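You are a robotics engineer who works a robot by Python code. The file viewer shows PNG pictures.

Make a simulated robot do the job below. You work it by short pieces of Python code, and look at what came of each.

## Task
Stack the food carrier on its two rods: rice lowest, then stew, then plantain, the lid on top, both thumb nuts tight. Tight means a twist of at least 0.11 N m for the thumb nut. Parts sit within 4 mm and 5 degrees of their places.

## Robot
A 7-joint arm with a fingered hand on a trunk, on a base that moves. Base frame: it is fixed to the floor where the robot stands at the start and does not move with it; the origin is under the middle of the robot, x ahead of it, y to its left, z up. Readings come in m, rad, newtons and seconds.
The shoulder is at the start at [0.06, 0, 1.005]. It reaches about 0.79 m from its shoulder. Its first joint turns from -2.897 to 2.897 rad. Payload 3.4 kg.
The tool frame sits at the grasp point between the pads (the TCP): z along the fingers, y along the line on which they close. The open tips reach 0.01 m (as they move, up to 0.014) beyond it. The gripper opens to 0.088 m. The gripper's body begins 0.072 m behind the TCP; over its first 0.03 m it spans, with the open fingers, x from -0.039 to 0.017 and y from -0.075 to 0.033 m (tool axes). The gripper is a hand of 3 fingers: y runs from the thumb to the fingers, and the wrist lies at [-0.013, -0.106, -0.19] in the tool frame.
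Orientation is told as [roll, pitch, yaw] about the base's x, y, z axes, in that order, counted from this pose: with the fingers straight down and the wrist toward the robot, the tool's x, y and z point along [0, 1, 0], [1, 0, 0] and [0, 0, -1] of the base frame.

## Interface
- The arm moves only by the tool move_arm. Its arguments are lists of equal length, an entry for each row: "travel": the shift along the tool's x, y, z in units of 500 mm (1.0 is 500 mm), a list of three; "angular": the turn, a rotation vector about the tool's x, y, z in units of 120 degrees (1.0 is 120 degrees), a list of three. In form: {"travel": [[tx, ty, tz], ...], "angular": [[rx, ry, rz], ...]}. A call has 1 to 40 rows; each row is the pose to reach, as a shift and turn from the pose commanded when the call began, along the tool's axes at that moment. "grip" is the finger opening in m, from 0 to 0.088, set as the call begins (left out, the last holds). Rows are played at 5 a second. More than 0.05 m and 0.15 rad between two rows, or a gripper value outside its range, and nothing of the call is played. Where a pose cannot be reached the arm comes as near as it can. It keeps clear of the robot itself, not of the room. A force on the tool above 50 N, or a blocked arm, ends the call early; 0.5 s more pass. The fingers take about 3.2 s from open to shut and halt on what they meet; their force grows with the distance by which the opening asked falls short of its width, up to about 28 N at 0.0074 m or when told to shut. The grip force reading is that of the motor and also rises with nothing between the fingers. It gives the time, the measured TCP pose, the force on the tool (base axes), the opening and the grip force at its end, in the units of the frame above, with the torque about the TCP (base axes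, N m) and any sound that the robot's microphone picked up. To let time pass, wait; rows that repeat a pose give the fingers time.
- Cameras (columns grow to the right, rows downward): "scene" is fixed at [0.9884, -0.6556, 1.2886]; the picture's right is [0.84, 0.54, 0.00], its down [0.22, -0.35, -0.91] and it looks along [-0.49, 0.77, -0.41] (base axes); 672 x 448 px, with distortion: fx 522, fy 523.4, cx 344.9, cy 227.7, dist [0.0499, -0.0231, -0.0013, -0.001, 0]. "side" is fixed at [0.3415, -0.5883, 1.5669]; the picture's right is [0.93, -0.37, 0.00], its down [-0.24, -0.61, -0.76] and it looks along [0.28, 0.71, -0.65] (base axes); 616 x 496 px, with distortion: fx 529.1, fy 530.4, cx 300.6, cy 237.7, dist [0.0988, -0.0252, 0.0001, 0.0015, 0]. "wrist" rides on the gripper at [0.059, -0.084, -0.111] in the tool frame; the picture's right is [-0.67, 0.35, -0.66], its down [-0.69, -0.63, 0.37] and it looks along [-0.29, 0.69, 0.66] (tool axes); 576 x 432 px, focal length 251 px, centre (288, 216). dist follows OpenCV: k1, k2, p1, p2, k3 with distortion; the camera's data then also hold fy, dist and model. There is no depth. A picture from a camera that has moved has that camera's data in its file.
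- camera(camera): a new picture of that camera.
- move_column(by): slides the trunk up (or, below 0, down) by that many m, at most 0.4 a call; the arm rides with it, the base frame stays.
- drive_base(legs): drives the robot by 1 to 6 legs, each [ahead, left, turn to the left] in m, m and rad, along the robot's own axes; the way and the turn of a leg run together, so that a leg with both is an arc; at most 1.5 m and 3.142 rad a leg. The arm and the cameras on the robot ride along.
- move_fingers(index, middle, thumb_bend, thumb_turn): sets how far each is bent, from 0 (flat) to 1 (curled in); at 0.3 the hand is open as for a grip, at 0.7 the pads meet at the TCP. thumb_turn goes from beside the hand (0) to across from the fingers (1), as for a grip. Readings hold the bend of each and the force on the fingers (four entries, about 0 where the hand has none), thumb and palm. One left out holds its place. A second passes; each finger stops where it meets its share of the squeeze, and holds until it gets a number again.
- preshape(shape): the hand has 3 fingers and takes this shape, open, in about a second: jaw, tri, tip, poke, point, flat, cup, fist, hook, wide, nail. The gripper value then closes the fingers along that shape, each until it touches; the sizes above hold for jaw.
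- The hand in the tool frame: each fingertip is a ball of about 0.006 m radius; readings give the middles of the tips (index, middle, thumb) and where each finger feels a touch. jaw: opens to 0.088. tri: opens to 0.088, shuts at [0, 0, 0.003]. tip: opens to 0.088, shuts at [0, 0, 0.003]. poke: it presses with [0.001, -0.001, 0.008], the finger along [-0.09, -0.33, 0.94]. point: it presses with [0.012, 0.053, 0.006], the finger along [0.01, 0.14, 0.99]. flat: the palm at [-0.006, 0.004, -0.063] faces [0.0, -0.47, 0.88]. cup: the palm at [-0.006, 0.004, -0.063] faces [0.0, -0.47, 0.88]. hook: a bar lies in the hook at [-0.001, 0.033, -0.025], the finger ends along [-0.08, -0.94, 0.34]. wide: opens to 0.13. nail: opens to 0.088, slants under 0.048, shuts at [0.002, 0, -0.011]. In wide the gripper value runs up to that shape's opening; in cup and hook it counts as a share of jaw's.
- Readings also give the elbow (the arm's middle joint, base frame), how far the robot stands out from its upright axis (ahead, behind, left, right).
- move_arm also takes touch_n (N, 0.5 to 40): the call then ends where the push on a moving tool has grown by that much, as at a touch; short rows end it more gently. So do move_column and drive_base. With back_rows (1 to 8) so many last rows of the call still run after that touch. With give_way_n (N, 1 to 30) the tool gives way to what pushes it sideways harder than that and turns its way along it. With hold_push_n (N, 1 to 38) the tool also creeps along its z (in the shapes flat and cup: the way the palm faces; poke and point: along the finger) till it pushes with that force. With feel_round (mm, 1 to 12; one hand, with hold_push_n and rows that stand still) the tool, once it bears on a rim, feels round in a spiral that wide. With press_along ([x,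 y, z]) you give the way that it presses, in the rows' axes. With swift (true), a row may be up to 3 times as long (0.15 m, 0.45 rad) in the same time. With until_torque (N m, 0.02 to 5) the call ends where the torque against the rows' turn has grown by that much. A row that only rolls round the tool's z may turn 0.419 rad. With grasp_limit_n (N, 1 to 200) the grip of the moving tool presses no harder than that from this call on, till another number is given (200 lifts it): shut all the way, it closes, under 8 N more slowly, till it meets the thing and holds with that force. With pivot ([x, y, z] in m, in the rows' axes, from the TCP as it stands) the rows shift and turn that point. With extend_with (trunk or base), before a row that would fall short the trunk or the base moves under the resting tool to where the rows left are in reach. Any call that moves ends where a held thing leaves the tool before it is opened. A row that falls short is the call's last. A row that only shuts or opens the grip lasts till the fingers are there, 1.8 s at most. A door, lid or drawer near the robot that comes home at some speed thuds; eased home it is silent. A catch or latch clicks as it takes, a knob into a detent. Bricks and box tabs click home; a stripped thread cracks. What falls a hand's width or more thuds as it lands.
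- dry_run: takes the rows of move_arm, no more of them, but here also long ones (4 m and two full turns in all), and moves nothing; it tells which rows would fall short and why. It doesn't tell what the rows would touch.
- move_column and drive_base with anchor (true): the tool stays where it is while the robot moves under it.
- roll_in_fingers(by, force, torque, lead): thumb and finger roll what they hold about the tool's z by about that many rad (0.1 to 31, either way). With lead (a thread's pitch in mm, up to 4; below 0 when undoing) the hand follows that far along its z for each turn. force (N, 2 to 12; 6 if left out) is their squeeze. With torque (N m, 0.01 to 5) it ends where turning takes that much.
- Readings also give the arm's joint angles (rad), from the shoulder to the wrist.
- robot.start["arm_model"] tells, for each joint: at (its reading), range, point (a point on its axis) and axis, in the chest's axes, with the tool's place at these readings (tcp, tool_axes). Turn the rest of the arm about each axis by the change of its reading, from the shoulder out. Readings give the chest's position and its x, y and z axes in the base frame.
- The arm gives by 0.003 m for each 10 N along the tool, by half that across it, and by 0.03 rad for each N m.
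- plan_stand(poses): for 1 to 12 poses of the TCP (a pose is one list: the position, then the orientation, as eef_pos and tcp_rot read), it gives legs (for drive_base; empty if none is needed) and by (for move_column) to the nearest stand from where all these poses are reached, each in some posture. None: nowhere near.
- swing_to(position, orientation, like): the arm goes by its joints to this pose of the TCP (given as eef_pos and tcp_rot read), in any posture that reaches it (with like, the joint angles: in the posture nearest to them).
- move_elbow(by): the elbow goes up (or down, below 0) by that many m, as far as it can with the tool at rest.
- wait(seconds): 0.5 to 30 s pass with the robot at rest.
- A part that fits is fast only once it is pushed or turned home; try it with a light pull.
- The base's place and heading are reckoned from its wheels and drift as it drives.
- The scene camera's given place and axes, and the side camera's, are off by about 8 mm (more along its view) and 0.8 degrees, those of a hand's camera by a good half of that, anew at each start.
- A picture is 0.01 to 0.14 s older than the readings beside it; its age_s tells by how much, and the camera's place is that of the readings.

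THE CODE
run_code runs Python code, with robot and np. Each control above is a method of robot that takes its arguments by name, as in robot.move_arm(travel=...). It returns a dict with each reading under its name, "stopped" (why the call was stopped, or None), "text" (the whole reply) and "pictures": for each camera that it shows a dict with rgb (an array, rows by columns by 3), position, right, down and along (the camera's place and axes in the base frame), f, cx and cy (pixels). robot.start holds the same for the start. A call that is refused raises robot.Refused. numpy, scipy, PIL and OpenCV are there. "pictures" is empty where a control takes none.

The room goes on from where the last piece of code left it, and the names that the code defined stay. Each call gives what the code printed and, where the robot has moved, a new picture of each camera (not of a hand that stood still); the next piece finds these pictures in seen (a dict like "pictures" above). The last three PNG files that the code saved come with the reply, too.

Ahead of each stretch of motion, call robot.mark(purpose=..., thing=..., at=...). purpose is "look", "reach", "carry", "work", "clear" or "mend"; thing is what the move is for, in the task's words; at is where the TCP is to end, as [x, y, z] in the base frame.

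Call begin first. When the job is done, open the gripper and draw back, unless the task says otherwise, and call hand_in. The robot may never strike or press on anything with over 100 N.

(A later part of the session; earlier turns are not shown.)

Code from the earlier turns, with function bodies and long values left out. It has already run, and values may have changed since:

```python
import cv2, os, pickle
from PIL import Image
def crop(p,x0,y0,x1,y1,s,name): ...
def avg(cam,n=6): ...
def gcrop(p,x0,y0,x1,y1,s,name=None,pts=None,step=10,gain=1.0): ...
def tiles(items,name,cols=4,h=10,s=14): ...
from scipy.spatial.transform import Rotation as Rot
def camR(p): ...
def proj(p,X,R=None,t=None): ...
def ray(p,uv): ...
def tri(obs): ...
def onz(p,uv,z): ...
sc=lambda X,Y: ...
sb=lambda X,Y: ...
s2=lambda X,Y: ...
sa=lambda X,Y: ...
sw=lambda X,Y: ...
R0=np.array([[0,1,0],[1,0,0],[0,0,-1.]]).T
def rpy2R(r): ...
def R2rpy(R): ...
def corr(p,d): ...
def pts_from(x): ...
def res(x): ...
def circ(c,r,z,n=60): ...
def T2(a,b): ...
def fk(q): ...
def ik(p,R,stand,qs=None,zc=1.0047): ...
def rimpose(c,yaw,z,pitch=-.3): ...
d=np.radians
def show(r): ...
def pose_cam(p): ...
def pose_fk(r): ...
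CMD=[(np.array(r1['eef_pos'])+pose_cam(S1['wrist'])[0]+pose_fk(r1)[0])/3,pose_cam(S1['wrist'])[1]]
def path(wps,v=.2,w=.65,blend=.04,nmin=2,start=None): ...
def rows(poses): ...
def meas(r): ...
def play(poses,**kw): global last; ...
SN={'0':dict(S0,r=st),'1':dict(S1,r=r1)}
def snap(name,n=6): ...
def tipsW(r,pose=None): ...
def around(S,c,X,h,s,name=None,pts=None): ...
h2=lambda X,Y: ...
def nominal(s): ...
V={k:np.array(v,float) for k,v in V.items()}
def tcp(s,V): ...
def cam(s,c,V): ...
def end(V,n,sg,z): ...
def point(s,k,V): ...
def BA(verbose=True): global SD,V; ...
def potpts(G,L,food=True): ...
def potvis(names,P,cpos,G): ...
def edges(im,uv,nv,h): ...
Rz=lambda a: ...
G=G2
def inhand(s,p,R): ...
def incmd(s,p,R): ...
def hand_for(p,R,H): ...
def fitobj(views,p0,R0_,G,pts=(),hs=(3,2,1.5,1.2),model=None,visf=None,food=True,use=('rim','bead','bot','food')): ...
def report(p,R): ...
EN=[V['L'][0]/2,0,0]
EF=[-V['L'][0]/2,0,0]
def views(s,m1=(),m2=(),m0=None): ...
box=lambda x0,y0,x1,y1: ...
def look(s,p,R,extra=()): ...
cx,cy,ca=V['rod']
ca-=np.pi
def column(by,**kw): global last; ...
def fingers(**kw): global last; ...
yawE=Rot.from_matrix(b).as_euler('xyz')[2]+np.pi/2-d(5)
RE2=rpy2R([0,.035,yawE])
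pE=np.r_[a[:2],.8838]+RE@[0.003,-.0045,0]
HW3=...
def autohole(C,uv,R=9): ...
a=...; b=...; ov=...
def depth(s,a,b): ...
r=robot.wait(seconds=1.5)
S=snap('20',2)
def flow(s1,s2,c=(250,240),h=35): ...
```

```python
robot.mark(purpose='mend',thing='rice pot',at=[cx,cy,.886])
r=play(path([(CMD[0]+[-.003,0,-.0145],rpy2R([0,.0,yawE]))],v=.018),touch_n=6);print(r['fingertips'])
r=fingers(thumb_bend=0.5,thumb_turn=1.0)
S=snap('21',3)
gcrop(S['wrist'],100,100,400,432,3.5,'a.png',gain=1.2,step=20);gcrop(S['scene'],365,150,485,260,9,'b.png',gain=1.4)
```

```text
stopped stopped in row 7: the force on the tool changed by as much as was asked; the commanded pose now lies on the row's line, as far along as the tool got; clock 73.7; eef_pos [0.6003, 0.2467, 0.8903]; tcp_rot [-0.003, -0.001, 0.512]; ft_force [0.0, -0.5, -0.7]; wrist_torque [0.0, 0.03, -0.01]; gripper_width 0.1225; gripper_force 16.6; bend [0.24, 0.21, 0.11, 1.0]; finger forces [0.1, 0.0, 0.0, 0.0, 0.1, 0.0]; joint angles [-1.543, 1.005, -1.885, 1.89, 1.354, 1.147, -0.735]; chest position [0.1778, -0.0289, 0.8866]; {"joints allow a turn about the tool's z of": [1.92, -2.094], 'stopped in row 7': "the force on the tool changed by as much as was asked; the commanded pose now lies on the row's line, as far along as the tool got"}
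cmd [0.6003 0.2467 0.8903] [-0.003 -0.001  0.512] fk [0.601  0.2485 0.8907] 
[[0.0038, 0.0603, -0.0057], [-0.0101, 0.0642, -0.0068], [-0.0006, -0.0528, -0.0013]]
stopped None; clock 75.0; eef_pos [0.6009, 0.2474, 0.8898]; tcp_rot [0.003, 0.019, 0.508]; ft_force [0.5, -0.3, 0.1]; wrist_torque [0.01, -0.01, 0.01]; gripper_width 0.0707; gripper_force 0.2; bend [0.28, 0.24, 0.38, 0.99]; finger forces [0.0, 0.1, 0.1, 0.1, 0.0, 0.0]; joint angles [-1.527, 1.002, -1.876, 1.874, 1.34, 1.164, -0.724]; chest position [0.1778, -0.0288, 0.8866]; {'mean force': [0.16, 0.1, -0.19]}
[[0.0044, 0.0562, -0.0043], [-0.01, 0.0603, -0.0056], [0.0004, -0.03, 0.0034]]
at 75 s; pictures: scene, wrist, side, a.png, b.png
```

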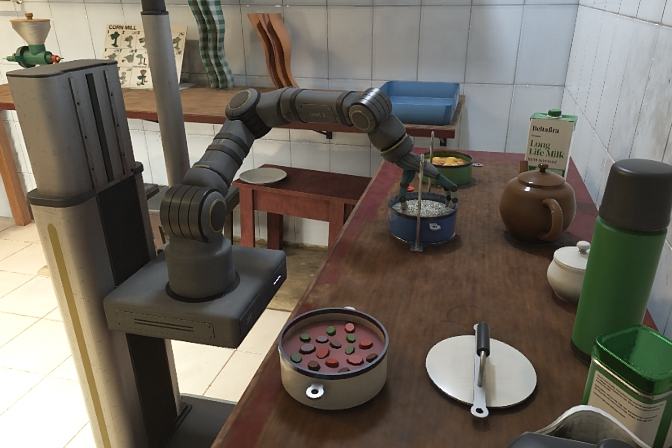

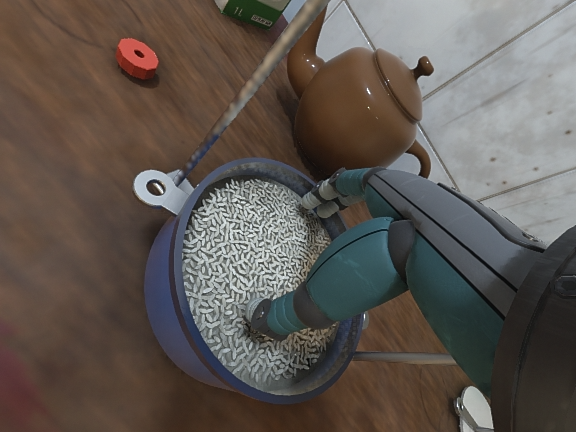

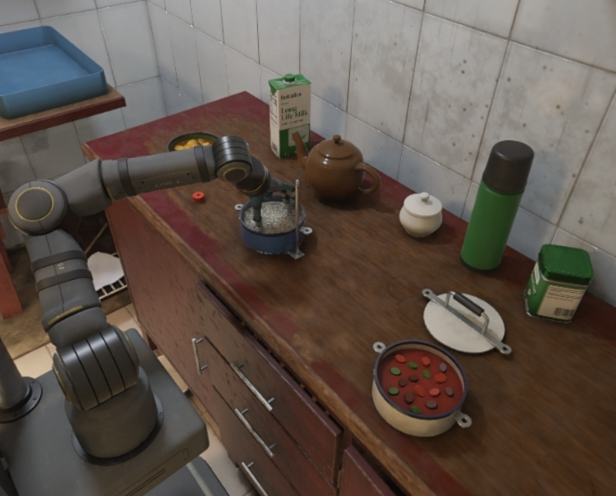

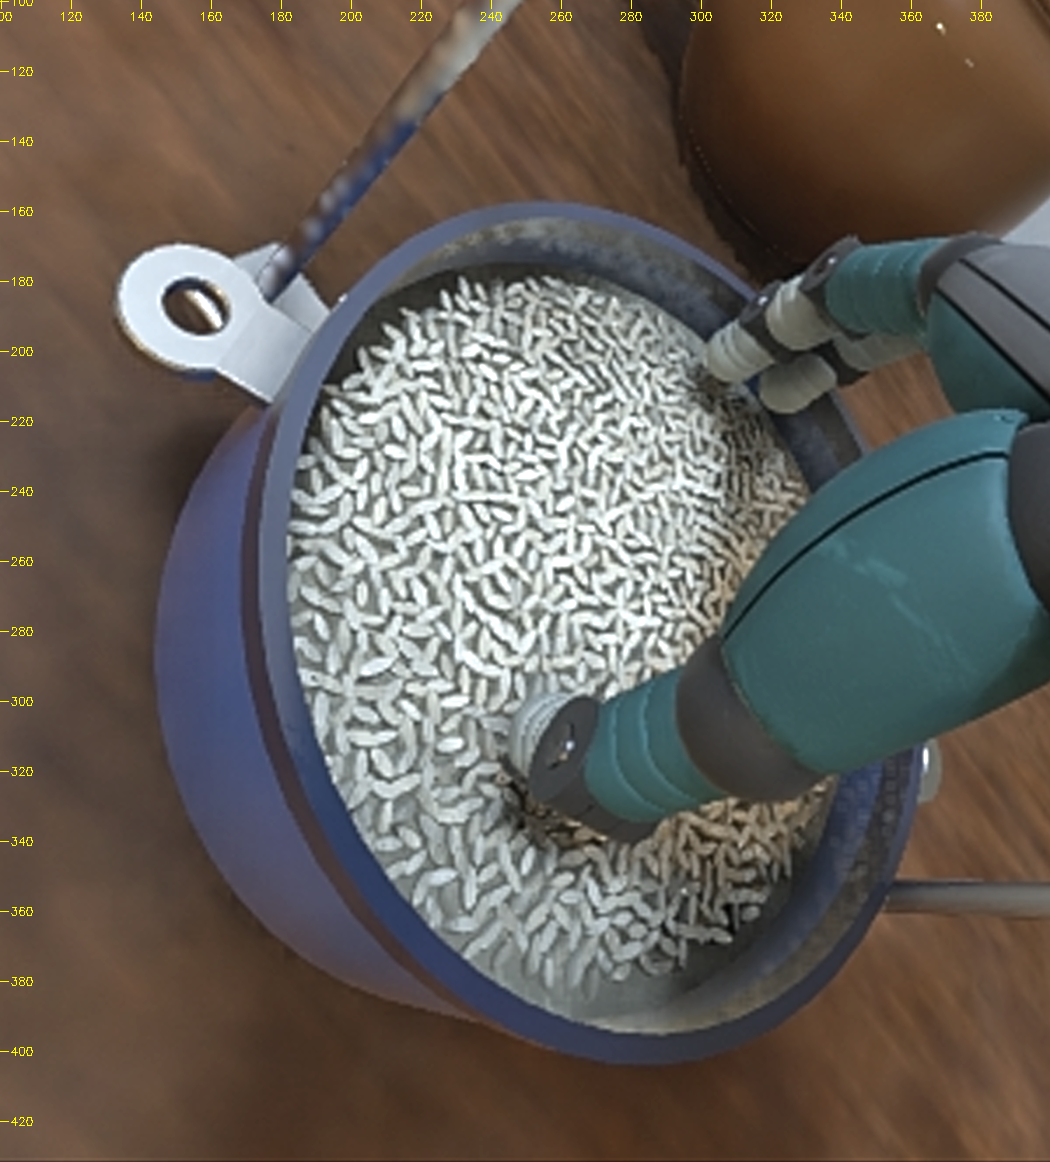

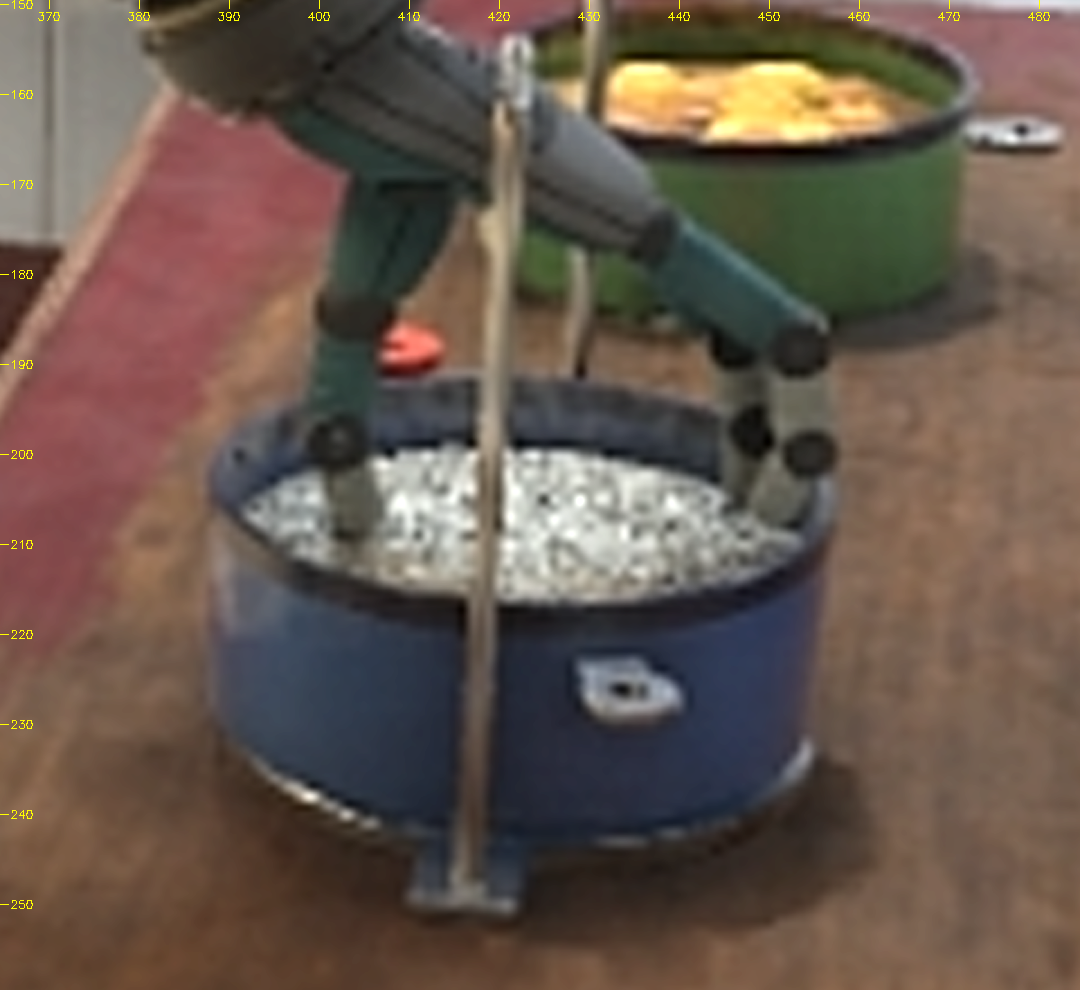

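```python
HW4=np.array([(372,163),(340,163),(298,195),(300,212),(318,222),(345,218),(304,280),(290,288),(250,295),(242,312),(252,334),(285,343),(345,325),(405,295),(470,400),(490,432),(576,432),(576,220)],np.int32)
a,b,ov=fitobj(views('21',[box(396,150,409,212),box(442,150,460,210),box(415,150,424,250)],[box(250,170,268,226),box(280,170,311,204),box(293,170,301,260)],[HW4]),[cx-.002,cy,.883],Rz(ca+d(24)),G,hs=(6,4,3,2,1.5,1.2),pts=[(0,EF,(155.7,187),2),(1,EN,(434.4,226.2),3)])
depth('21',a,b)
yawE=Rot.from_matrix(b).as_euler('xyz')[2]+np.pi/2-d(4);RE=rpy2R([-.35,.07,yawE]);fw=np.array([np.cos(yawE),np.sin(yawE),0]);lf=np.array([-fw[1],fw[0],0])
robot.mark(purpose='mend',thing='rice pot',at=(a-fw*.013+[0,0,.003]).tolist())
r=play(path([(a-fw*.019+[0,0,.008],RE)],v=.03,w=.4))
r=fingers(index=0.125,middle=0.165)
S=snap('22',3)
print('tips rel pot (fw,left,depth)',[np.round([(t-a)@fw,(t-a)@lf,a[2]+G['zr']-t[2]],4) for t in [point('22','tip%d'%i,V) for i in range(3)]])
gcrop(S['wrist'],100,100,400,432,3.5,'a.png',gain=1.2,step=20,pts=proj(cam('22','wrist',V),[point('22','tip%d'%i,V) for i in range(3)]));gcrop(S['scene'],365,150,485,260,9,'b.png',gain=1.4)
```

```text
n [110, 112, 108] med 0.3 p [0.6061 0.2466 0.8828] rpy deg [ -0.59   0.05 -49.38] pt res [[-0.17, -0.5], [0.44, 0.12]]
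in hand [-0.0036  0.0049  0.0067] [  0.481   -0.3368 -78.5514] tip depth [np.float64(1.9), np.float64(0.7), np.float64(8.8)] touch depth []
stopped None; clock 77.2; eef_pos [0.592, 0.2361, 0.8924]; tcp_rot [-0.34, 0.088, 0.636]; ft_force [0.0, 1.3, 0.7]; wrist_torque [0.0, 0.01, -0.02]; gripper_width 0.0698; gripper_force 0.1; bend [0.28, 0.24, 0.54, 0.99]; finger forces [0.1, 0.1, 0.0, 0.1, 0.0, 0.0]; joint angles [-1.616, 1.115, -1.929, 1.866, 1.183, 1.124, -0.857]; chest position [0.1778, -0.0288, 0.8866]; {"joints allow a turn about the tool's z of": [2.094, -1.92]}
cmd [0.5909 0.2353 0.8908] [-0.35    0.07    0.6392] fk [0.5916 0.2357 0.8919] 
stopped None; clock 78.5; eef_pos [0.5919, 0.2361, 0.8927]; tcp_rot [-0.34, 0.089, 0.64]; ft_force [-0.1, 0.1, 0.0]; wrist_torque [-0.02, -0.01, 0.03]; gripper_width 0.0854; gripper_force 0.0; bend [0.11, 0.16, 0.4, 1.0]; finger forces [0.0, 0.1, 0.1, 0.1, 0.1, 0.0]; joint angles [-1.616, 1.114, -1.929, 1.868, 1.183, 1.124, -0.86]; chest position [0.1778, -0.0288, 0.8866]; {'mean force': [-0.15, -0.21, -0.01]}
[[0.0074, 0.0703, -0.0087], [-0.0102, 0.0702, -0.002], [-0.0002, -0.0298, 0.0032]]
tips rel pot (fw,left,depth) [array([0.0516, 0.0099, 0.0036]), array([ 0.0515, -0.0089,  0.0041]), array([-0.0489, -0.0013,  0.0033])]
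at 78 s; pictures: scene, wrist, side, a.png, b.png
```

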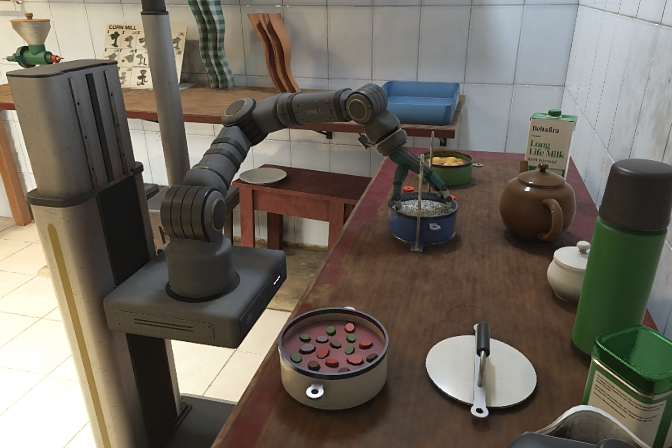

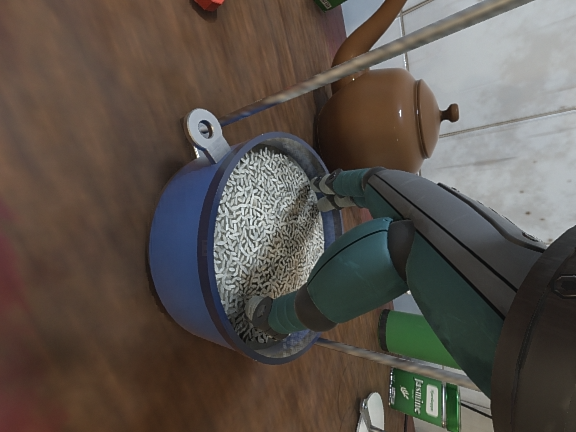

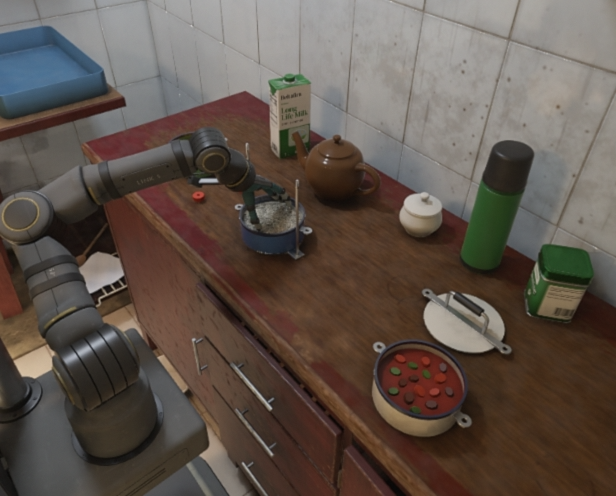

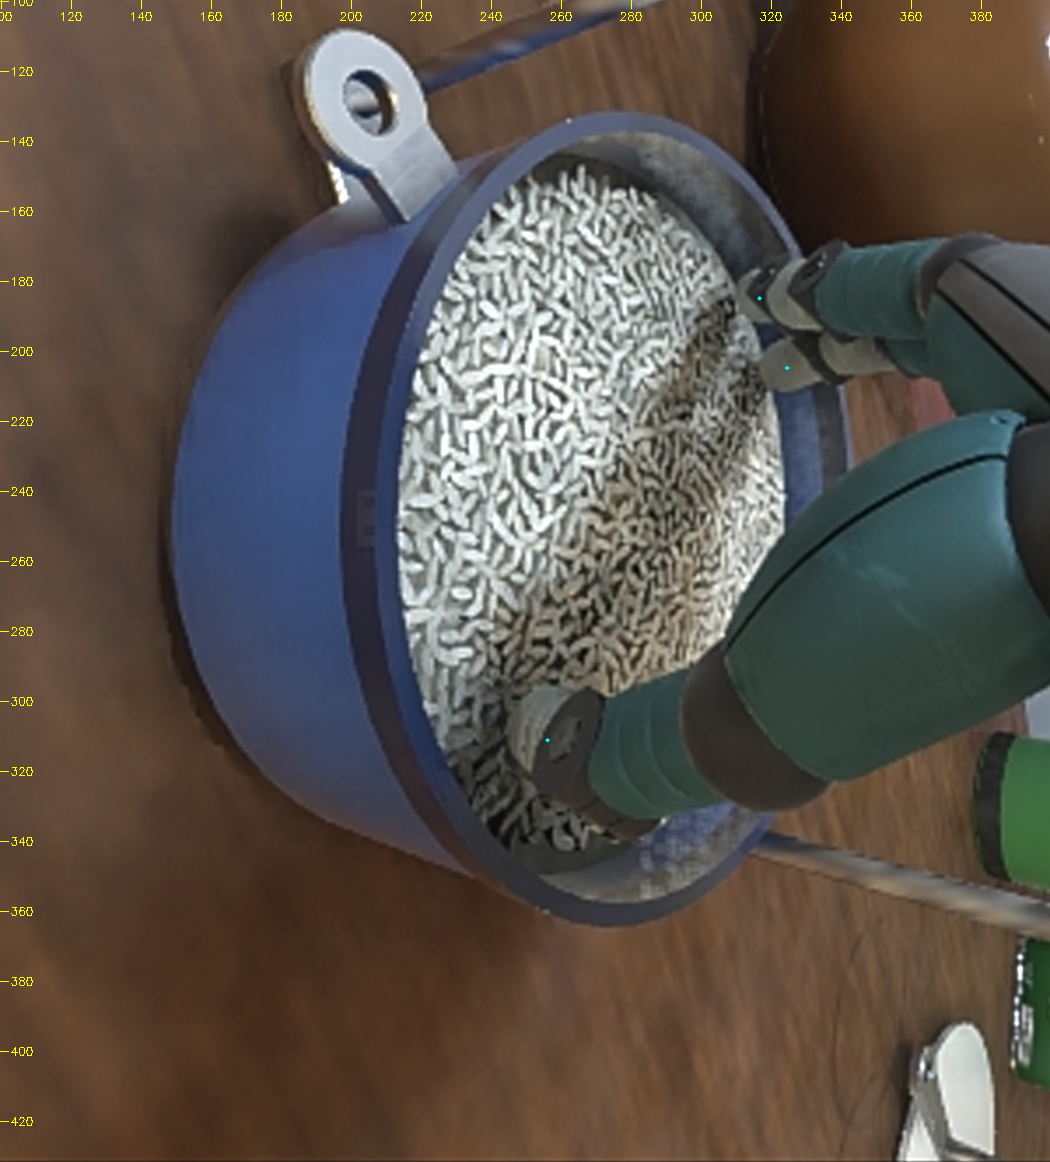

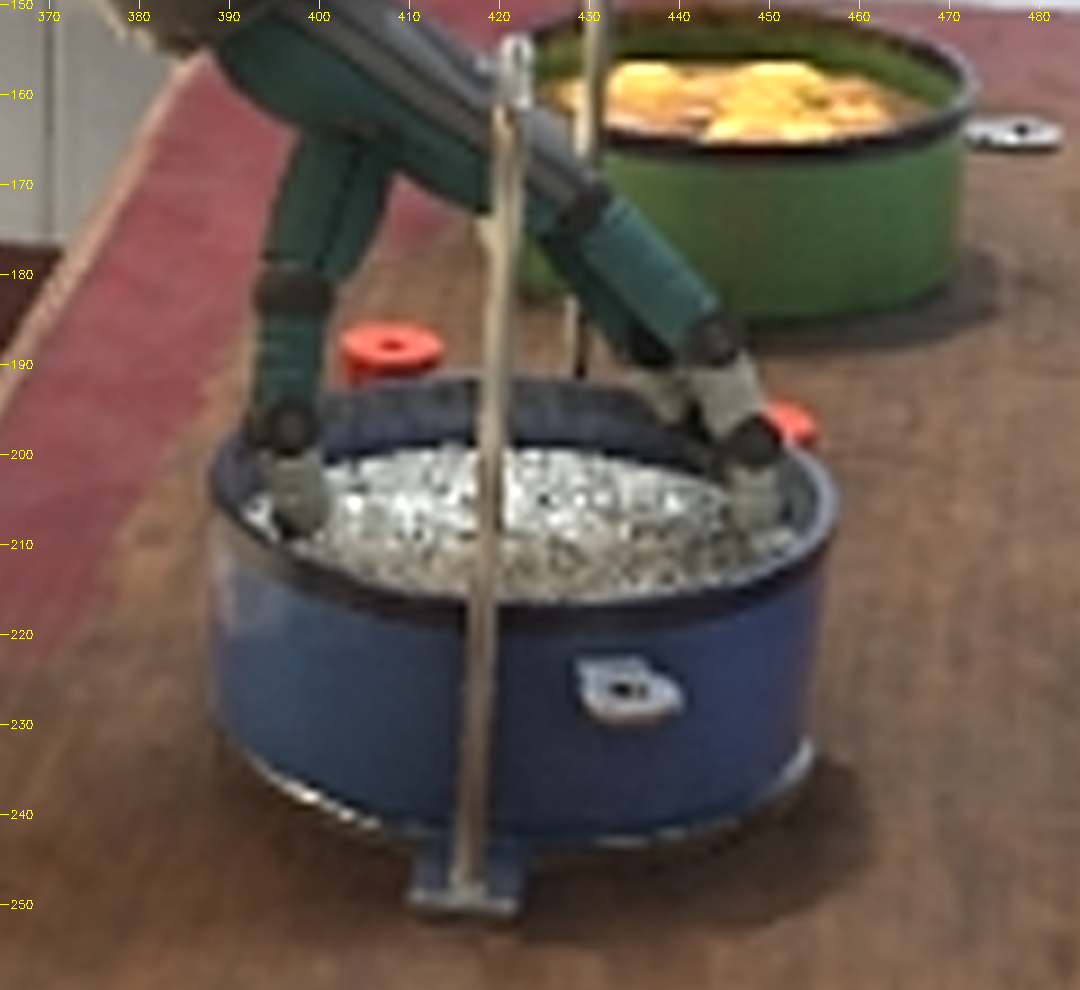

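```python
CMD[0],CMD[1]=tcp('22',V)
r=play(path([(CMD[0]+fw*.006-[0,0,.0055],CMD[1])],v=.02));print(r['fingertips'])
r=fingers(index=0.115,middle=0.155,thumb_bend=0.15,thumb_turn=1.0)
S=snap('23',2)
print('tips rel pot (fw,left,depth)',[np.round([(t-a)@fw,(t-a)@lf,a[2]+G['zr']-t[2]],4) for t in [point('23','tip%d'%i,V) for i in range(3)]])
gcrop(S['wrist'],100,80,400,400,3.5,'a.png',gain=1.2,step=20);gcrop(S['scene'],365,150,485,260,9,'b.png',gain=1.4)
```

```text
stopped None; clock 80.0; eef_pos [0.5958, 0.239, 0.8867]; tcp_rot [-0.34, 0.09, 0.64]; ft_force [-1.3, -2.1, 2.6]; wrist_torque [-0.12, 0.13, 0.04]; gripper_width 0.0867; gripper_force 3.2; bend [0.11, 0.16, 0.38, 1.0]; finger forces [2.9, 0.0, 0.0, 0.1, 3.4, 0.0]; joint angles [-1.59, 1.131, -1.911, 1.85, 1.208, 1.127, -0.859]; chest position [0.1776, -0.029, 0.8864]; {'touch': [[0.0114, 0.0765, -0.0081], None, [0.0048, -0.0334, 0.0101]], "joints allow a turn about the tool's z of": [2.094, -1.92]}
cmd [0.5958 0.2389 0.8867] [-0.3402  0.0895  0.6401] fk [0.5963 0.2394 0.8866] 
[[0.0074, 0.0703, -0.0087], [-0.0102, 0.0702, -0.002], [0.0012, -0.0312, 0.0018]]
stopped None; clock 80.9; eef_pos [0.5965, 0.24, 0.8879]; tcp_rot [-0.341, 0.079, 0.639]; ft_force [2.1, -0.4, 0.6]; wrist_torque [0.12, -0.15, -0.07]; gripper_width 0.1002; gripper_force 11.9; bend [0.13, 0.17, 0.33, 0.89]; finger forces [7.2, 3.2, 0.0, 0.0, 13.8, 0.1]; joint angles [-1.592, 1.133, -1.911, 1.854, 1.215, 1.119, -0.859]; chest position [0.178, -0.0288, 0.8864]; {'mean force': [1.26, -1.29, 2.97], 'touch': [[0.011, 0.0735, -0.0061], [-0.0133, 0.074, -0.004], [0.0164, -0.0512, 0.0052]]}
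[[0.0071, 0.0682, -0.0086], [-0.0094, 0.0684, -0.0012], [0.0116, -0.0467, 0.0025]]
tips rel pot (fw,left,depth) [array([0.0568, 0.0103, 0.0079]), array([ 0.0568, -0.0077,  0.0094]), array([-0.0587,  0.0108,  0.0107])]
at 81 s; pictures: scene, wrist, side, a.png, b.png
```

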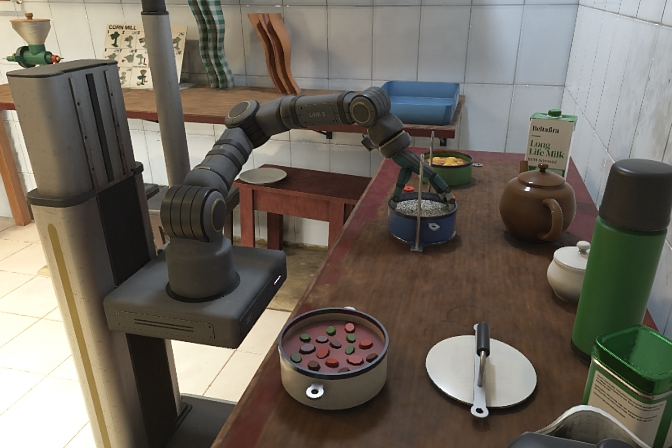

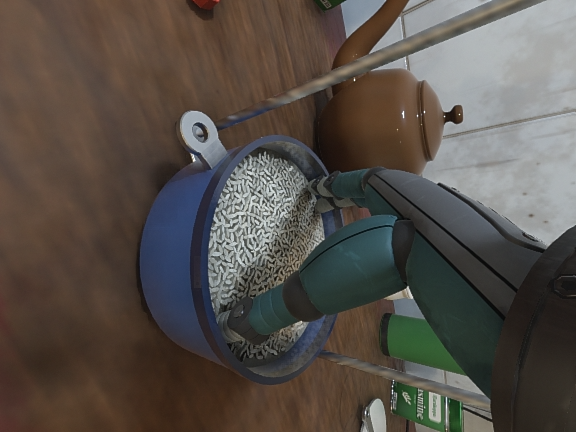

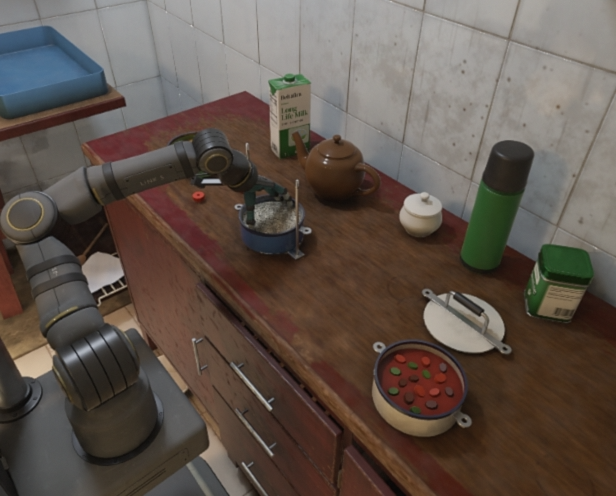

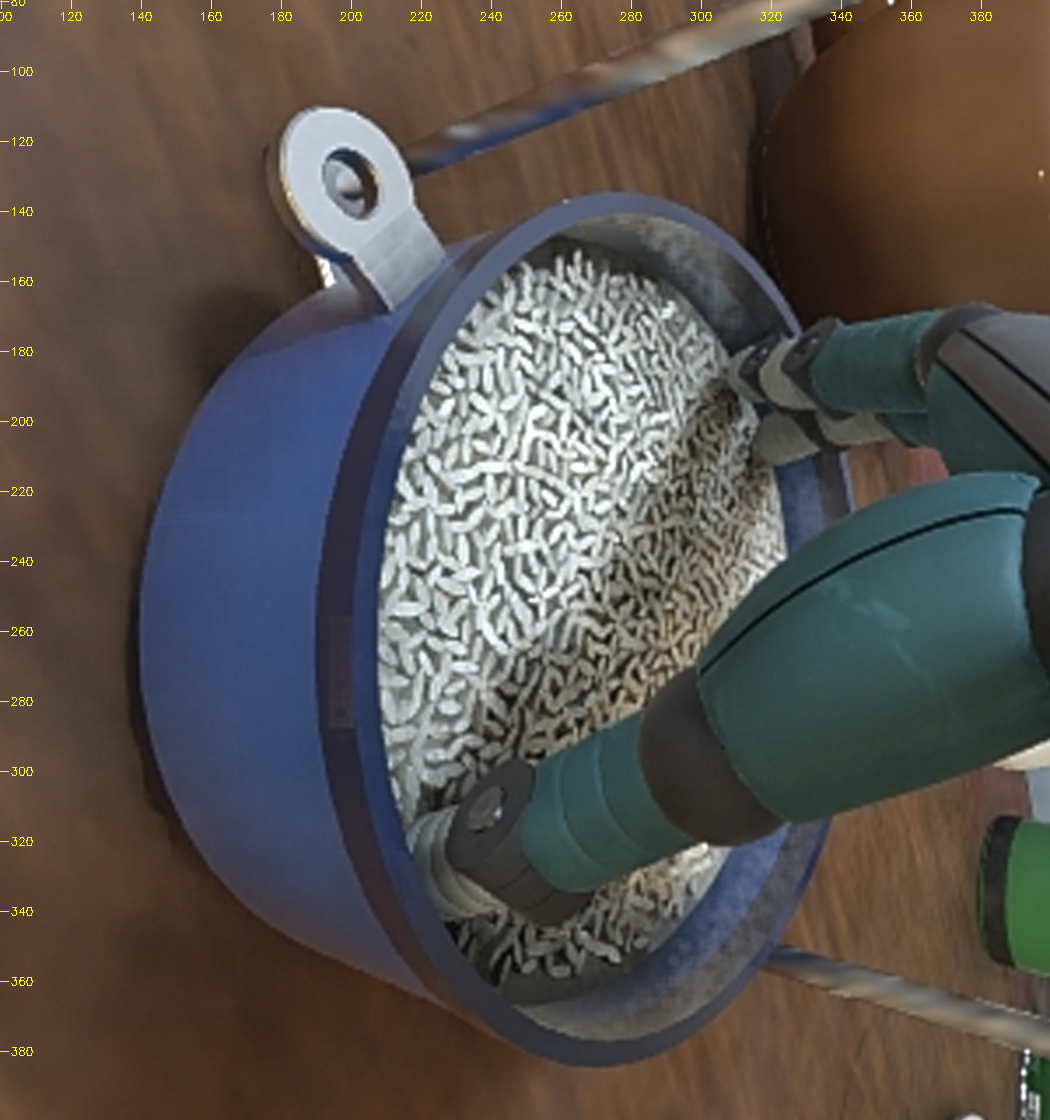

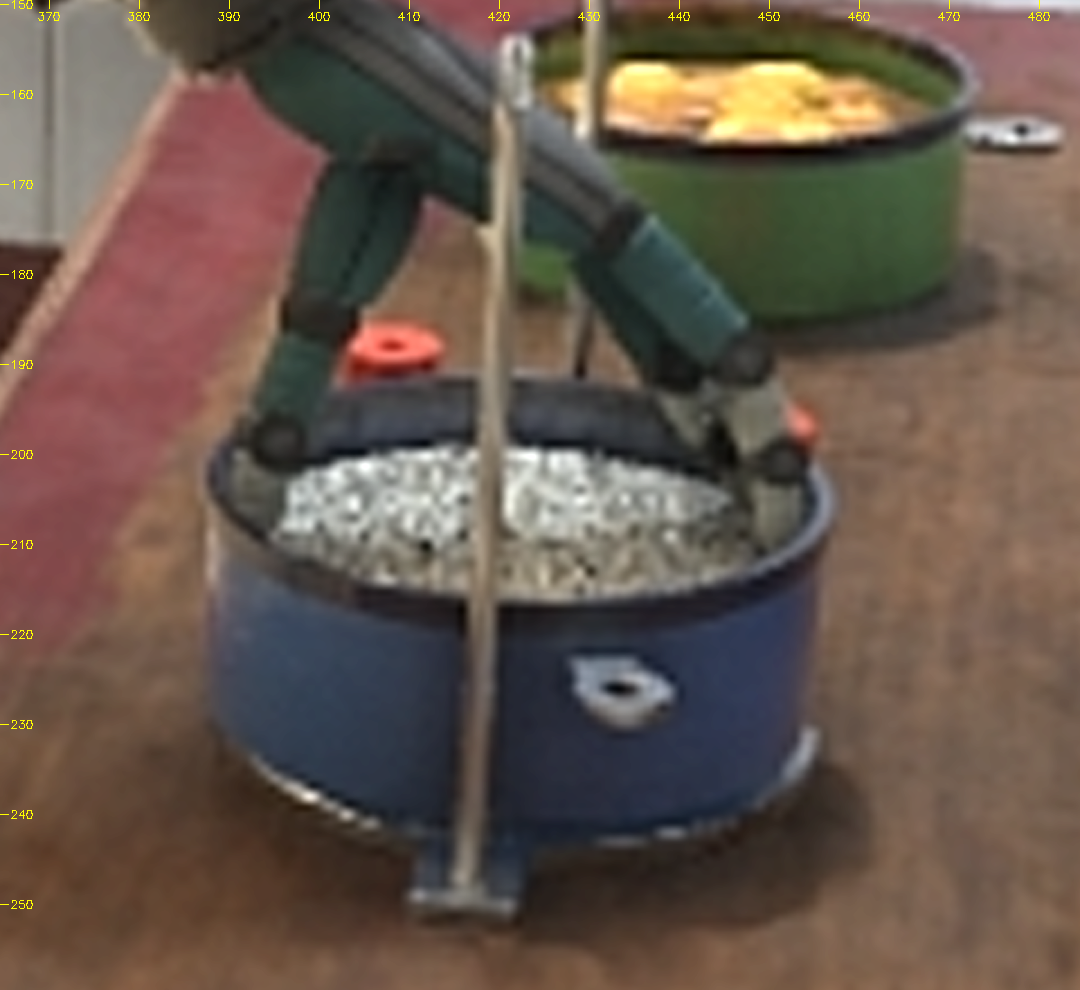

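```python
r=fingers(index=0.075,middle=0.085,thumb_bend=0.0,thumb_turn=1.0)
S=snap('24',2)
print('tips rel pot (fw,left,depth)',[np.round([(t-a)@fw,(t-a)@lf,a[2]+G['zr']-t[2]],4) for t in [point('24','tip%d'%i,V) for i in range(3)]])
gcrop(S['wrist'],100,80,400,400,3.5,'a.png',gain=1.2,step=20);gcrop(S['scene'],365,150,485,260,9,'b.png',gain=1.4)
```

```text
stopped None; clock 82.1; eef_pos [0.5951, 0.2407, 0.8845]; tcp_rot [-0.342, 0.094, 0.638]; ft_force [-1.5, -0.1, -0.4]; wrist_torque [-0.11, 0.19, -0.08]; gripper_width 0.1004; gripper_force 20.6; bend [0.09, 0.12, 0.33, 1.0]; finger forces [7.8, 13.9, 0.0, 0.0, 19.5, 0.1]; joint angles [-1.588, 1.133, -1.908, 1.848, 1.206, 1.129, -0.855]; chest position [0.1777, -0.0287, 0.8864]; {'mean force': [-0.45, -0.35, 0.41], 'touch': [[0.0084, 0.0784, -0.0111], [-0.0134, 0.08, -0.0002], [0.0057, -0.0471, 0.0077]]}
[[0.0054, 0.0725, -0.0118], [-0.0116, 0.0759, -0.0028], [0.0021, -0.0412, 0.0039]]
tips rel pot (fw,left,depth) [array([0.0603, 0.0101, 0.0077]), array([ 0.0634, -0.0089,  0.0108]), array([-0.0542,  0.0018,  0.0106])]
at 82 s; pictures: scene, wrist, side, a.png, b.png
```

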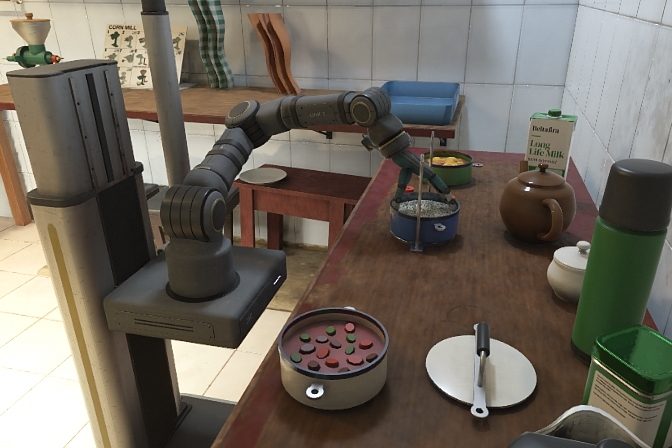

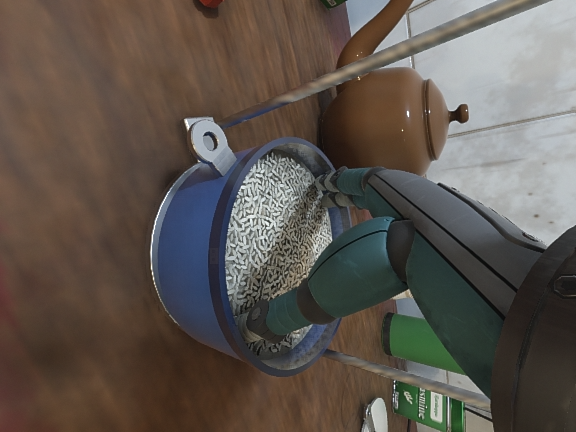

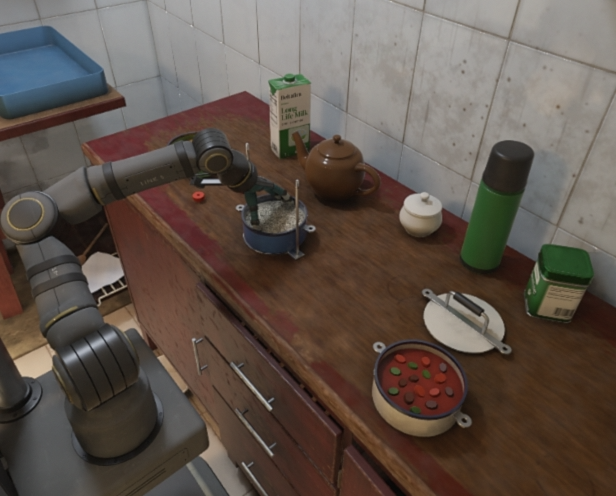

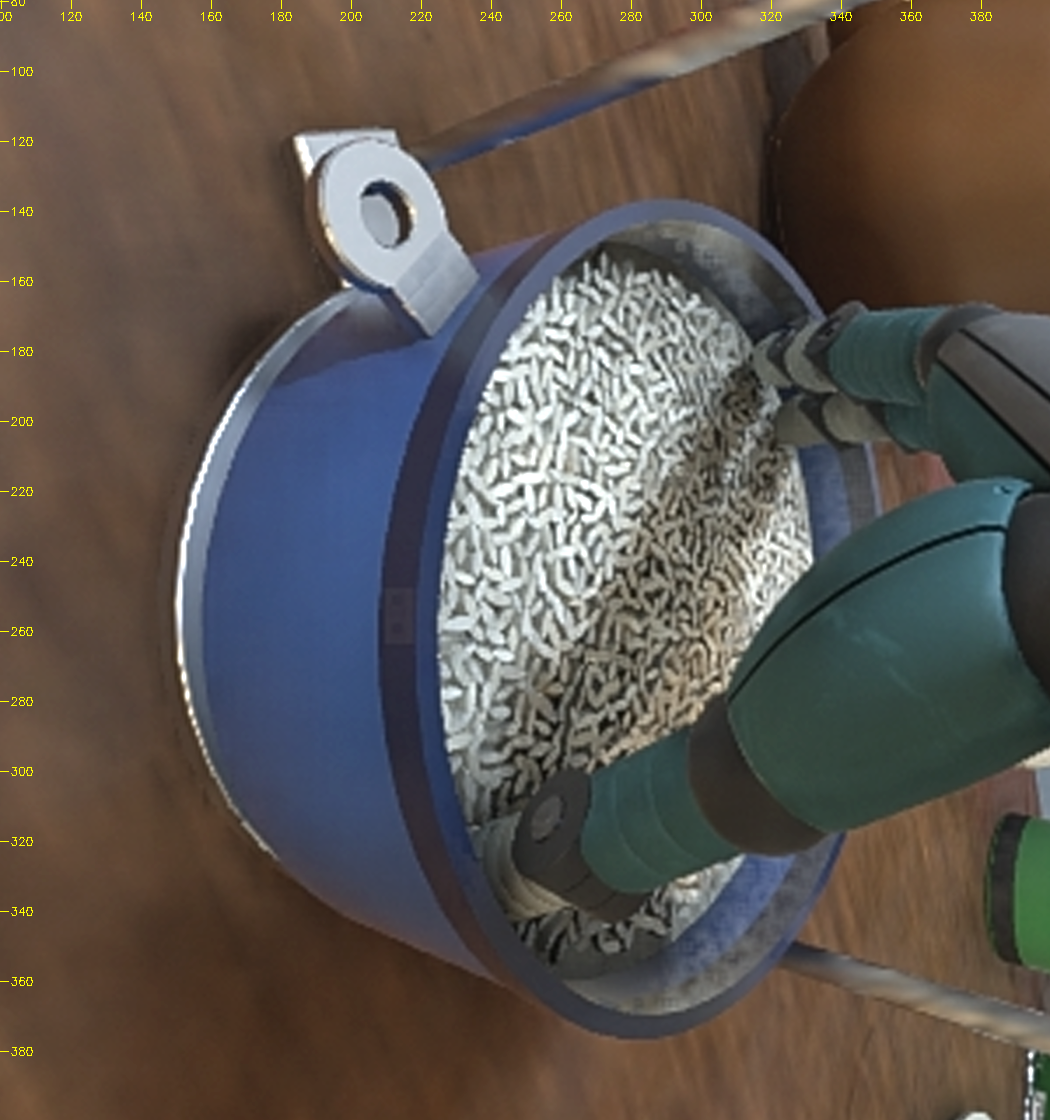

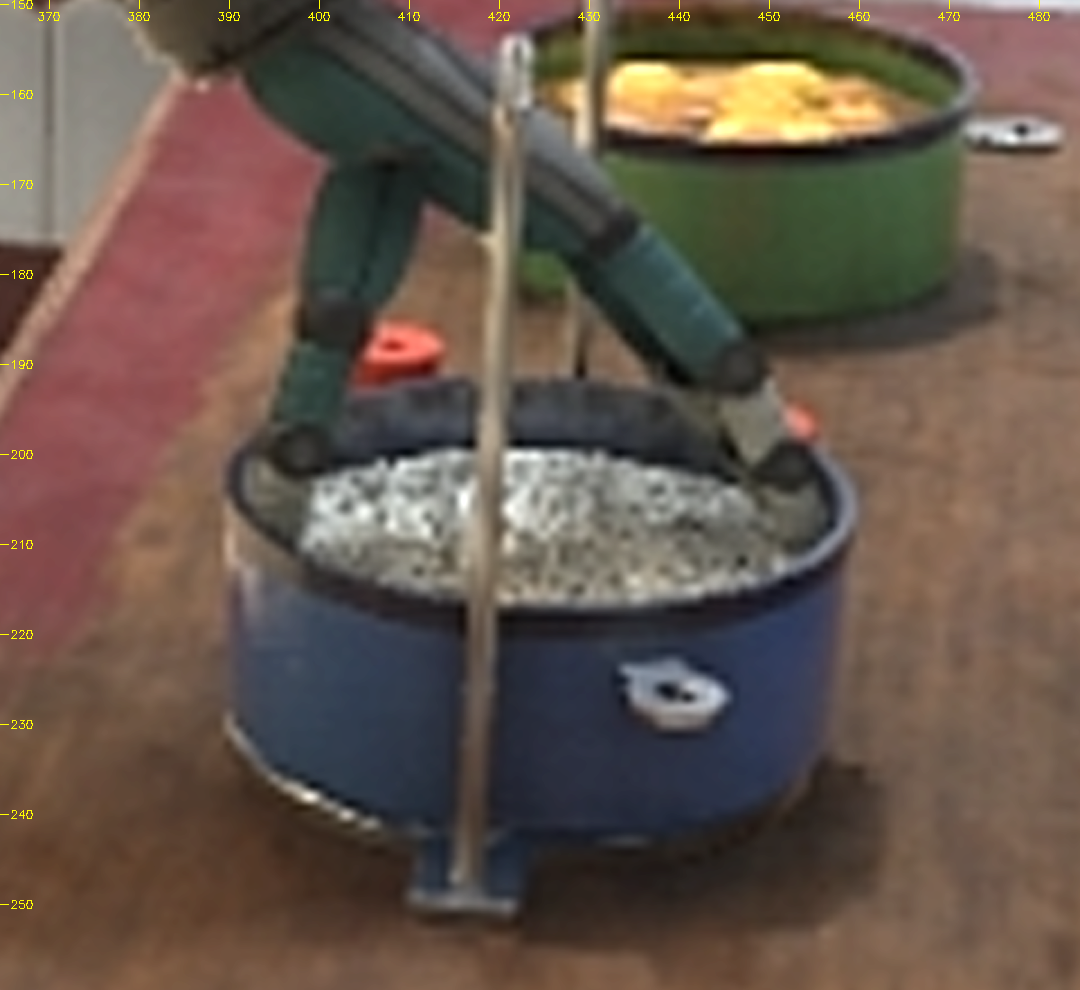

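```python
robot.mark(purpose='carry',thing='rice pot',at=[cx-.018,cy-.006,1.036])
r=play(path([(CMD[0]+[-.002,.002,.02],CMD[1])],v=.025));print(r['fingertips'])
S=snap('25',2)
print(flow('24','25',(275,195),20),flow('24','25',(255,265),20))
Image.fromarray(np.hstack([gcrop(SN[s]['wrist'],130,100,400,400,2.5,gain=1.2,step=20) for s in('24','25')])).save('a.png');gcrop(S['scene'],365,150,485,260,9,'b.png',gain=1.4);gcrop(S['side'],210,160,330,280,7,'c.png',gain=1.3)
```

```text
stopped None; clock 83.8; eef_pos [0.5942, 0.2416, 0.9057]; tcp_rot [-0.339, 0.09, 0.641]; ft_force [0.8, 0.1, -4.3]; wrist_torque [-0.04, 0.06, -0.01]; gripper_width 0.1004; gripper_force 20.2; bend [0.08, 0.11, 0.33, 1.0]; finger forces [7.9, 12.2, 0.1, 0.0, 19.0, 0.0]; joint angles [-1.585, 1.108, -1.944, 1.803, 1.169, 1.168, -0.834]; chest position [0.178, -0.0286, 0.8864]; {'touch': [[0.0082, 0.0801, -0.0108], [-0.0155, 0.0813, -0.0005], [0.0059, -0.0463, 0.0072]], "joints allow a turn about the tool's z of": [2.094, -1.745]}
cmd [0.5938 0.2409 0.9067] [-0.3402  0.0895  0.6401] fk [0.5947 0.241  0.906 ] 
[[0.0051, 0.0733, -0.0132], [-0.0109, 0.0764, -0.0042], [0.0022, -0.0401, 0.0037]]
[ 1.67 -0.81] [ 0.96 -1.35]
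at 84 s; pictures: scene, wrist, side, a.png, b.png, c.png
```

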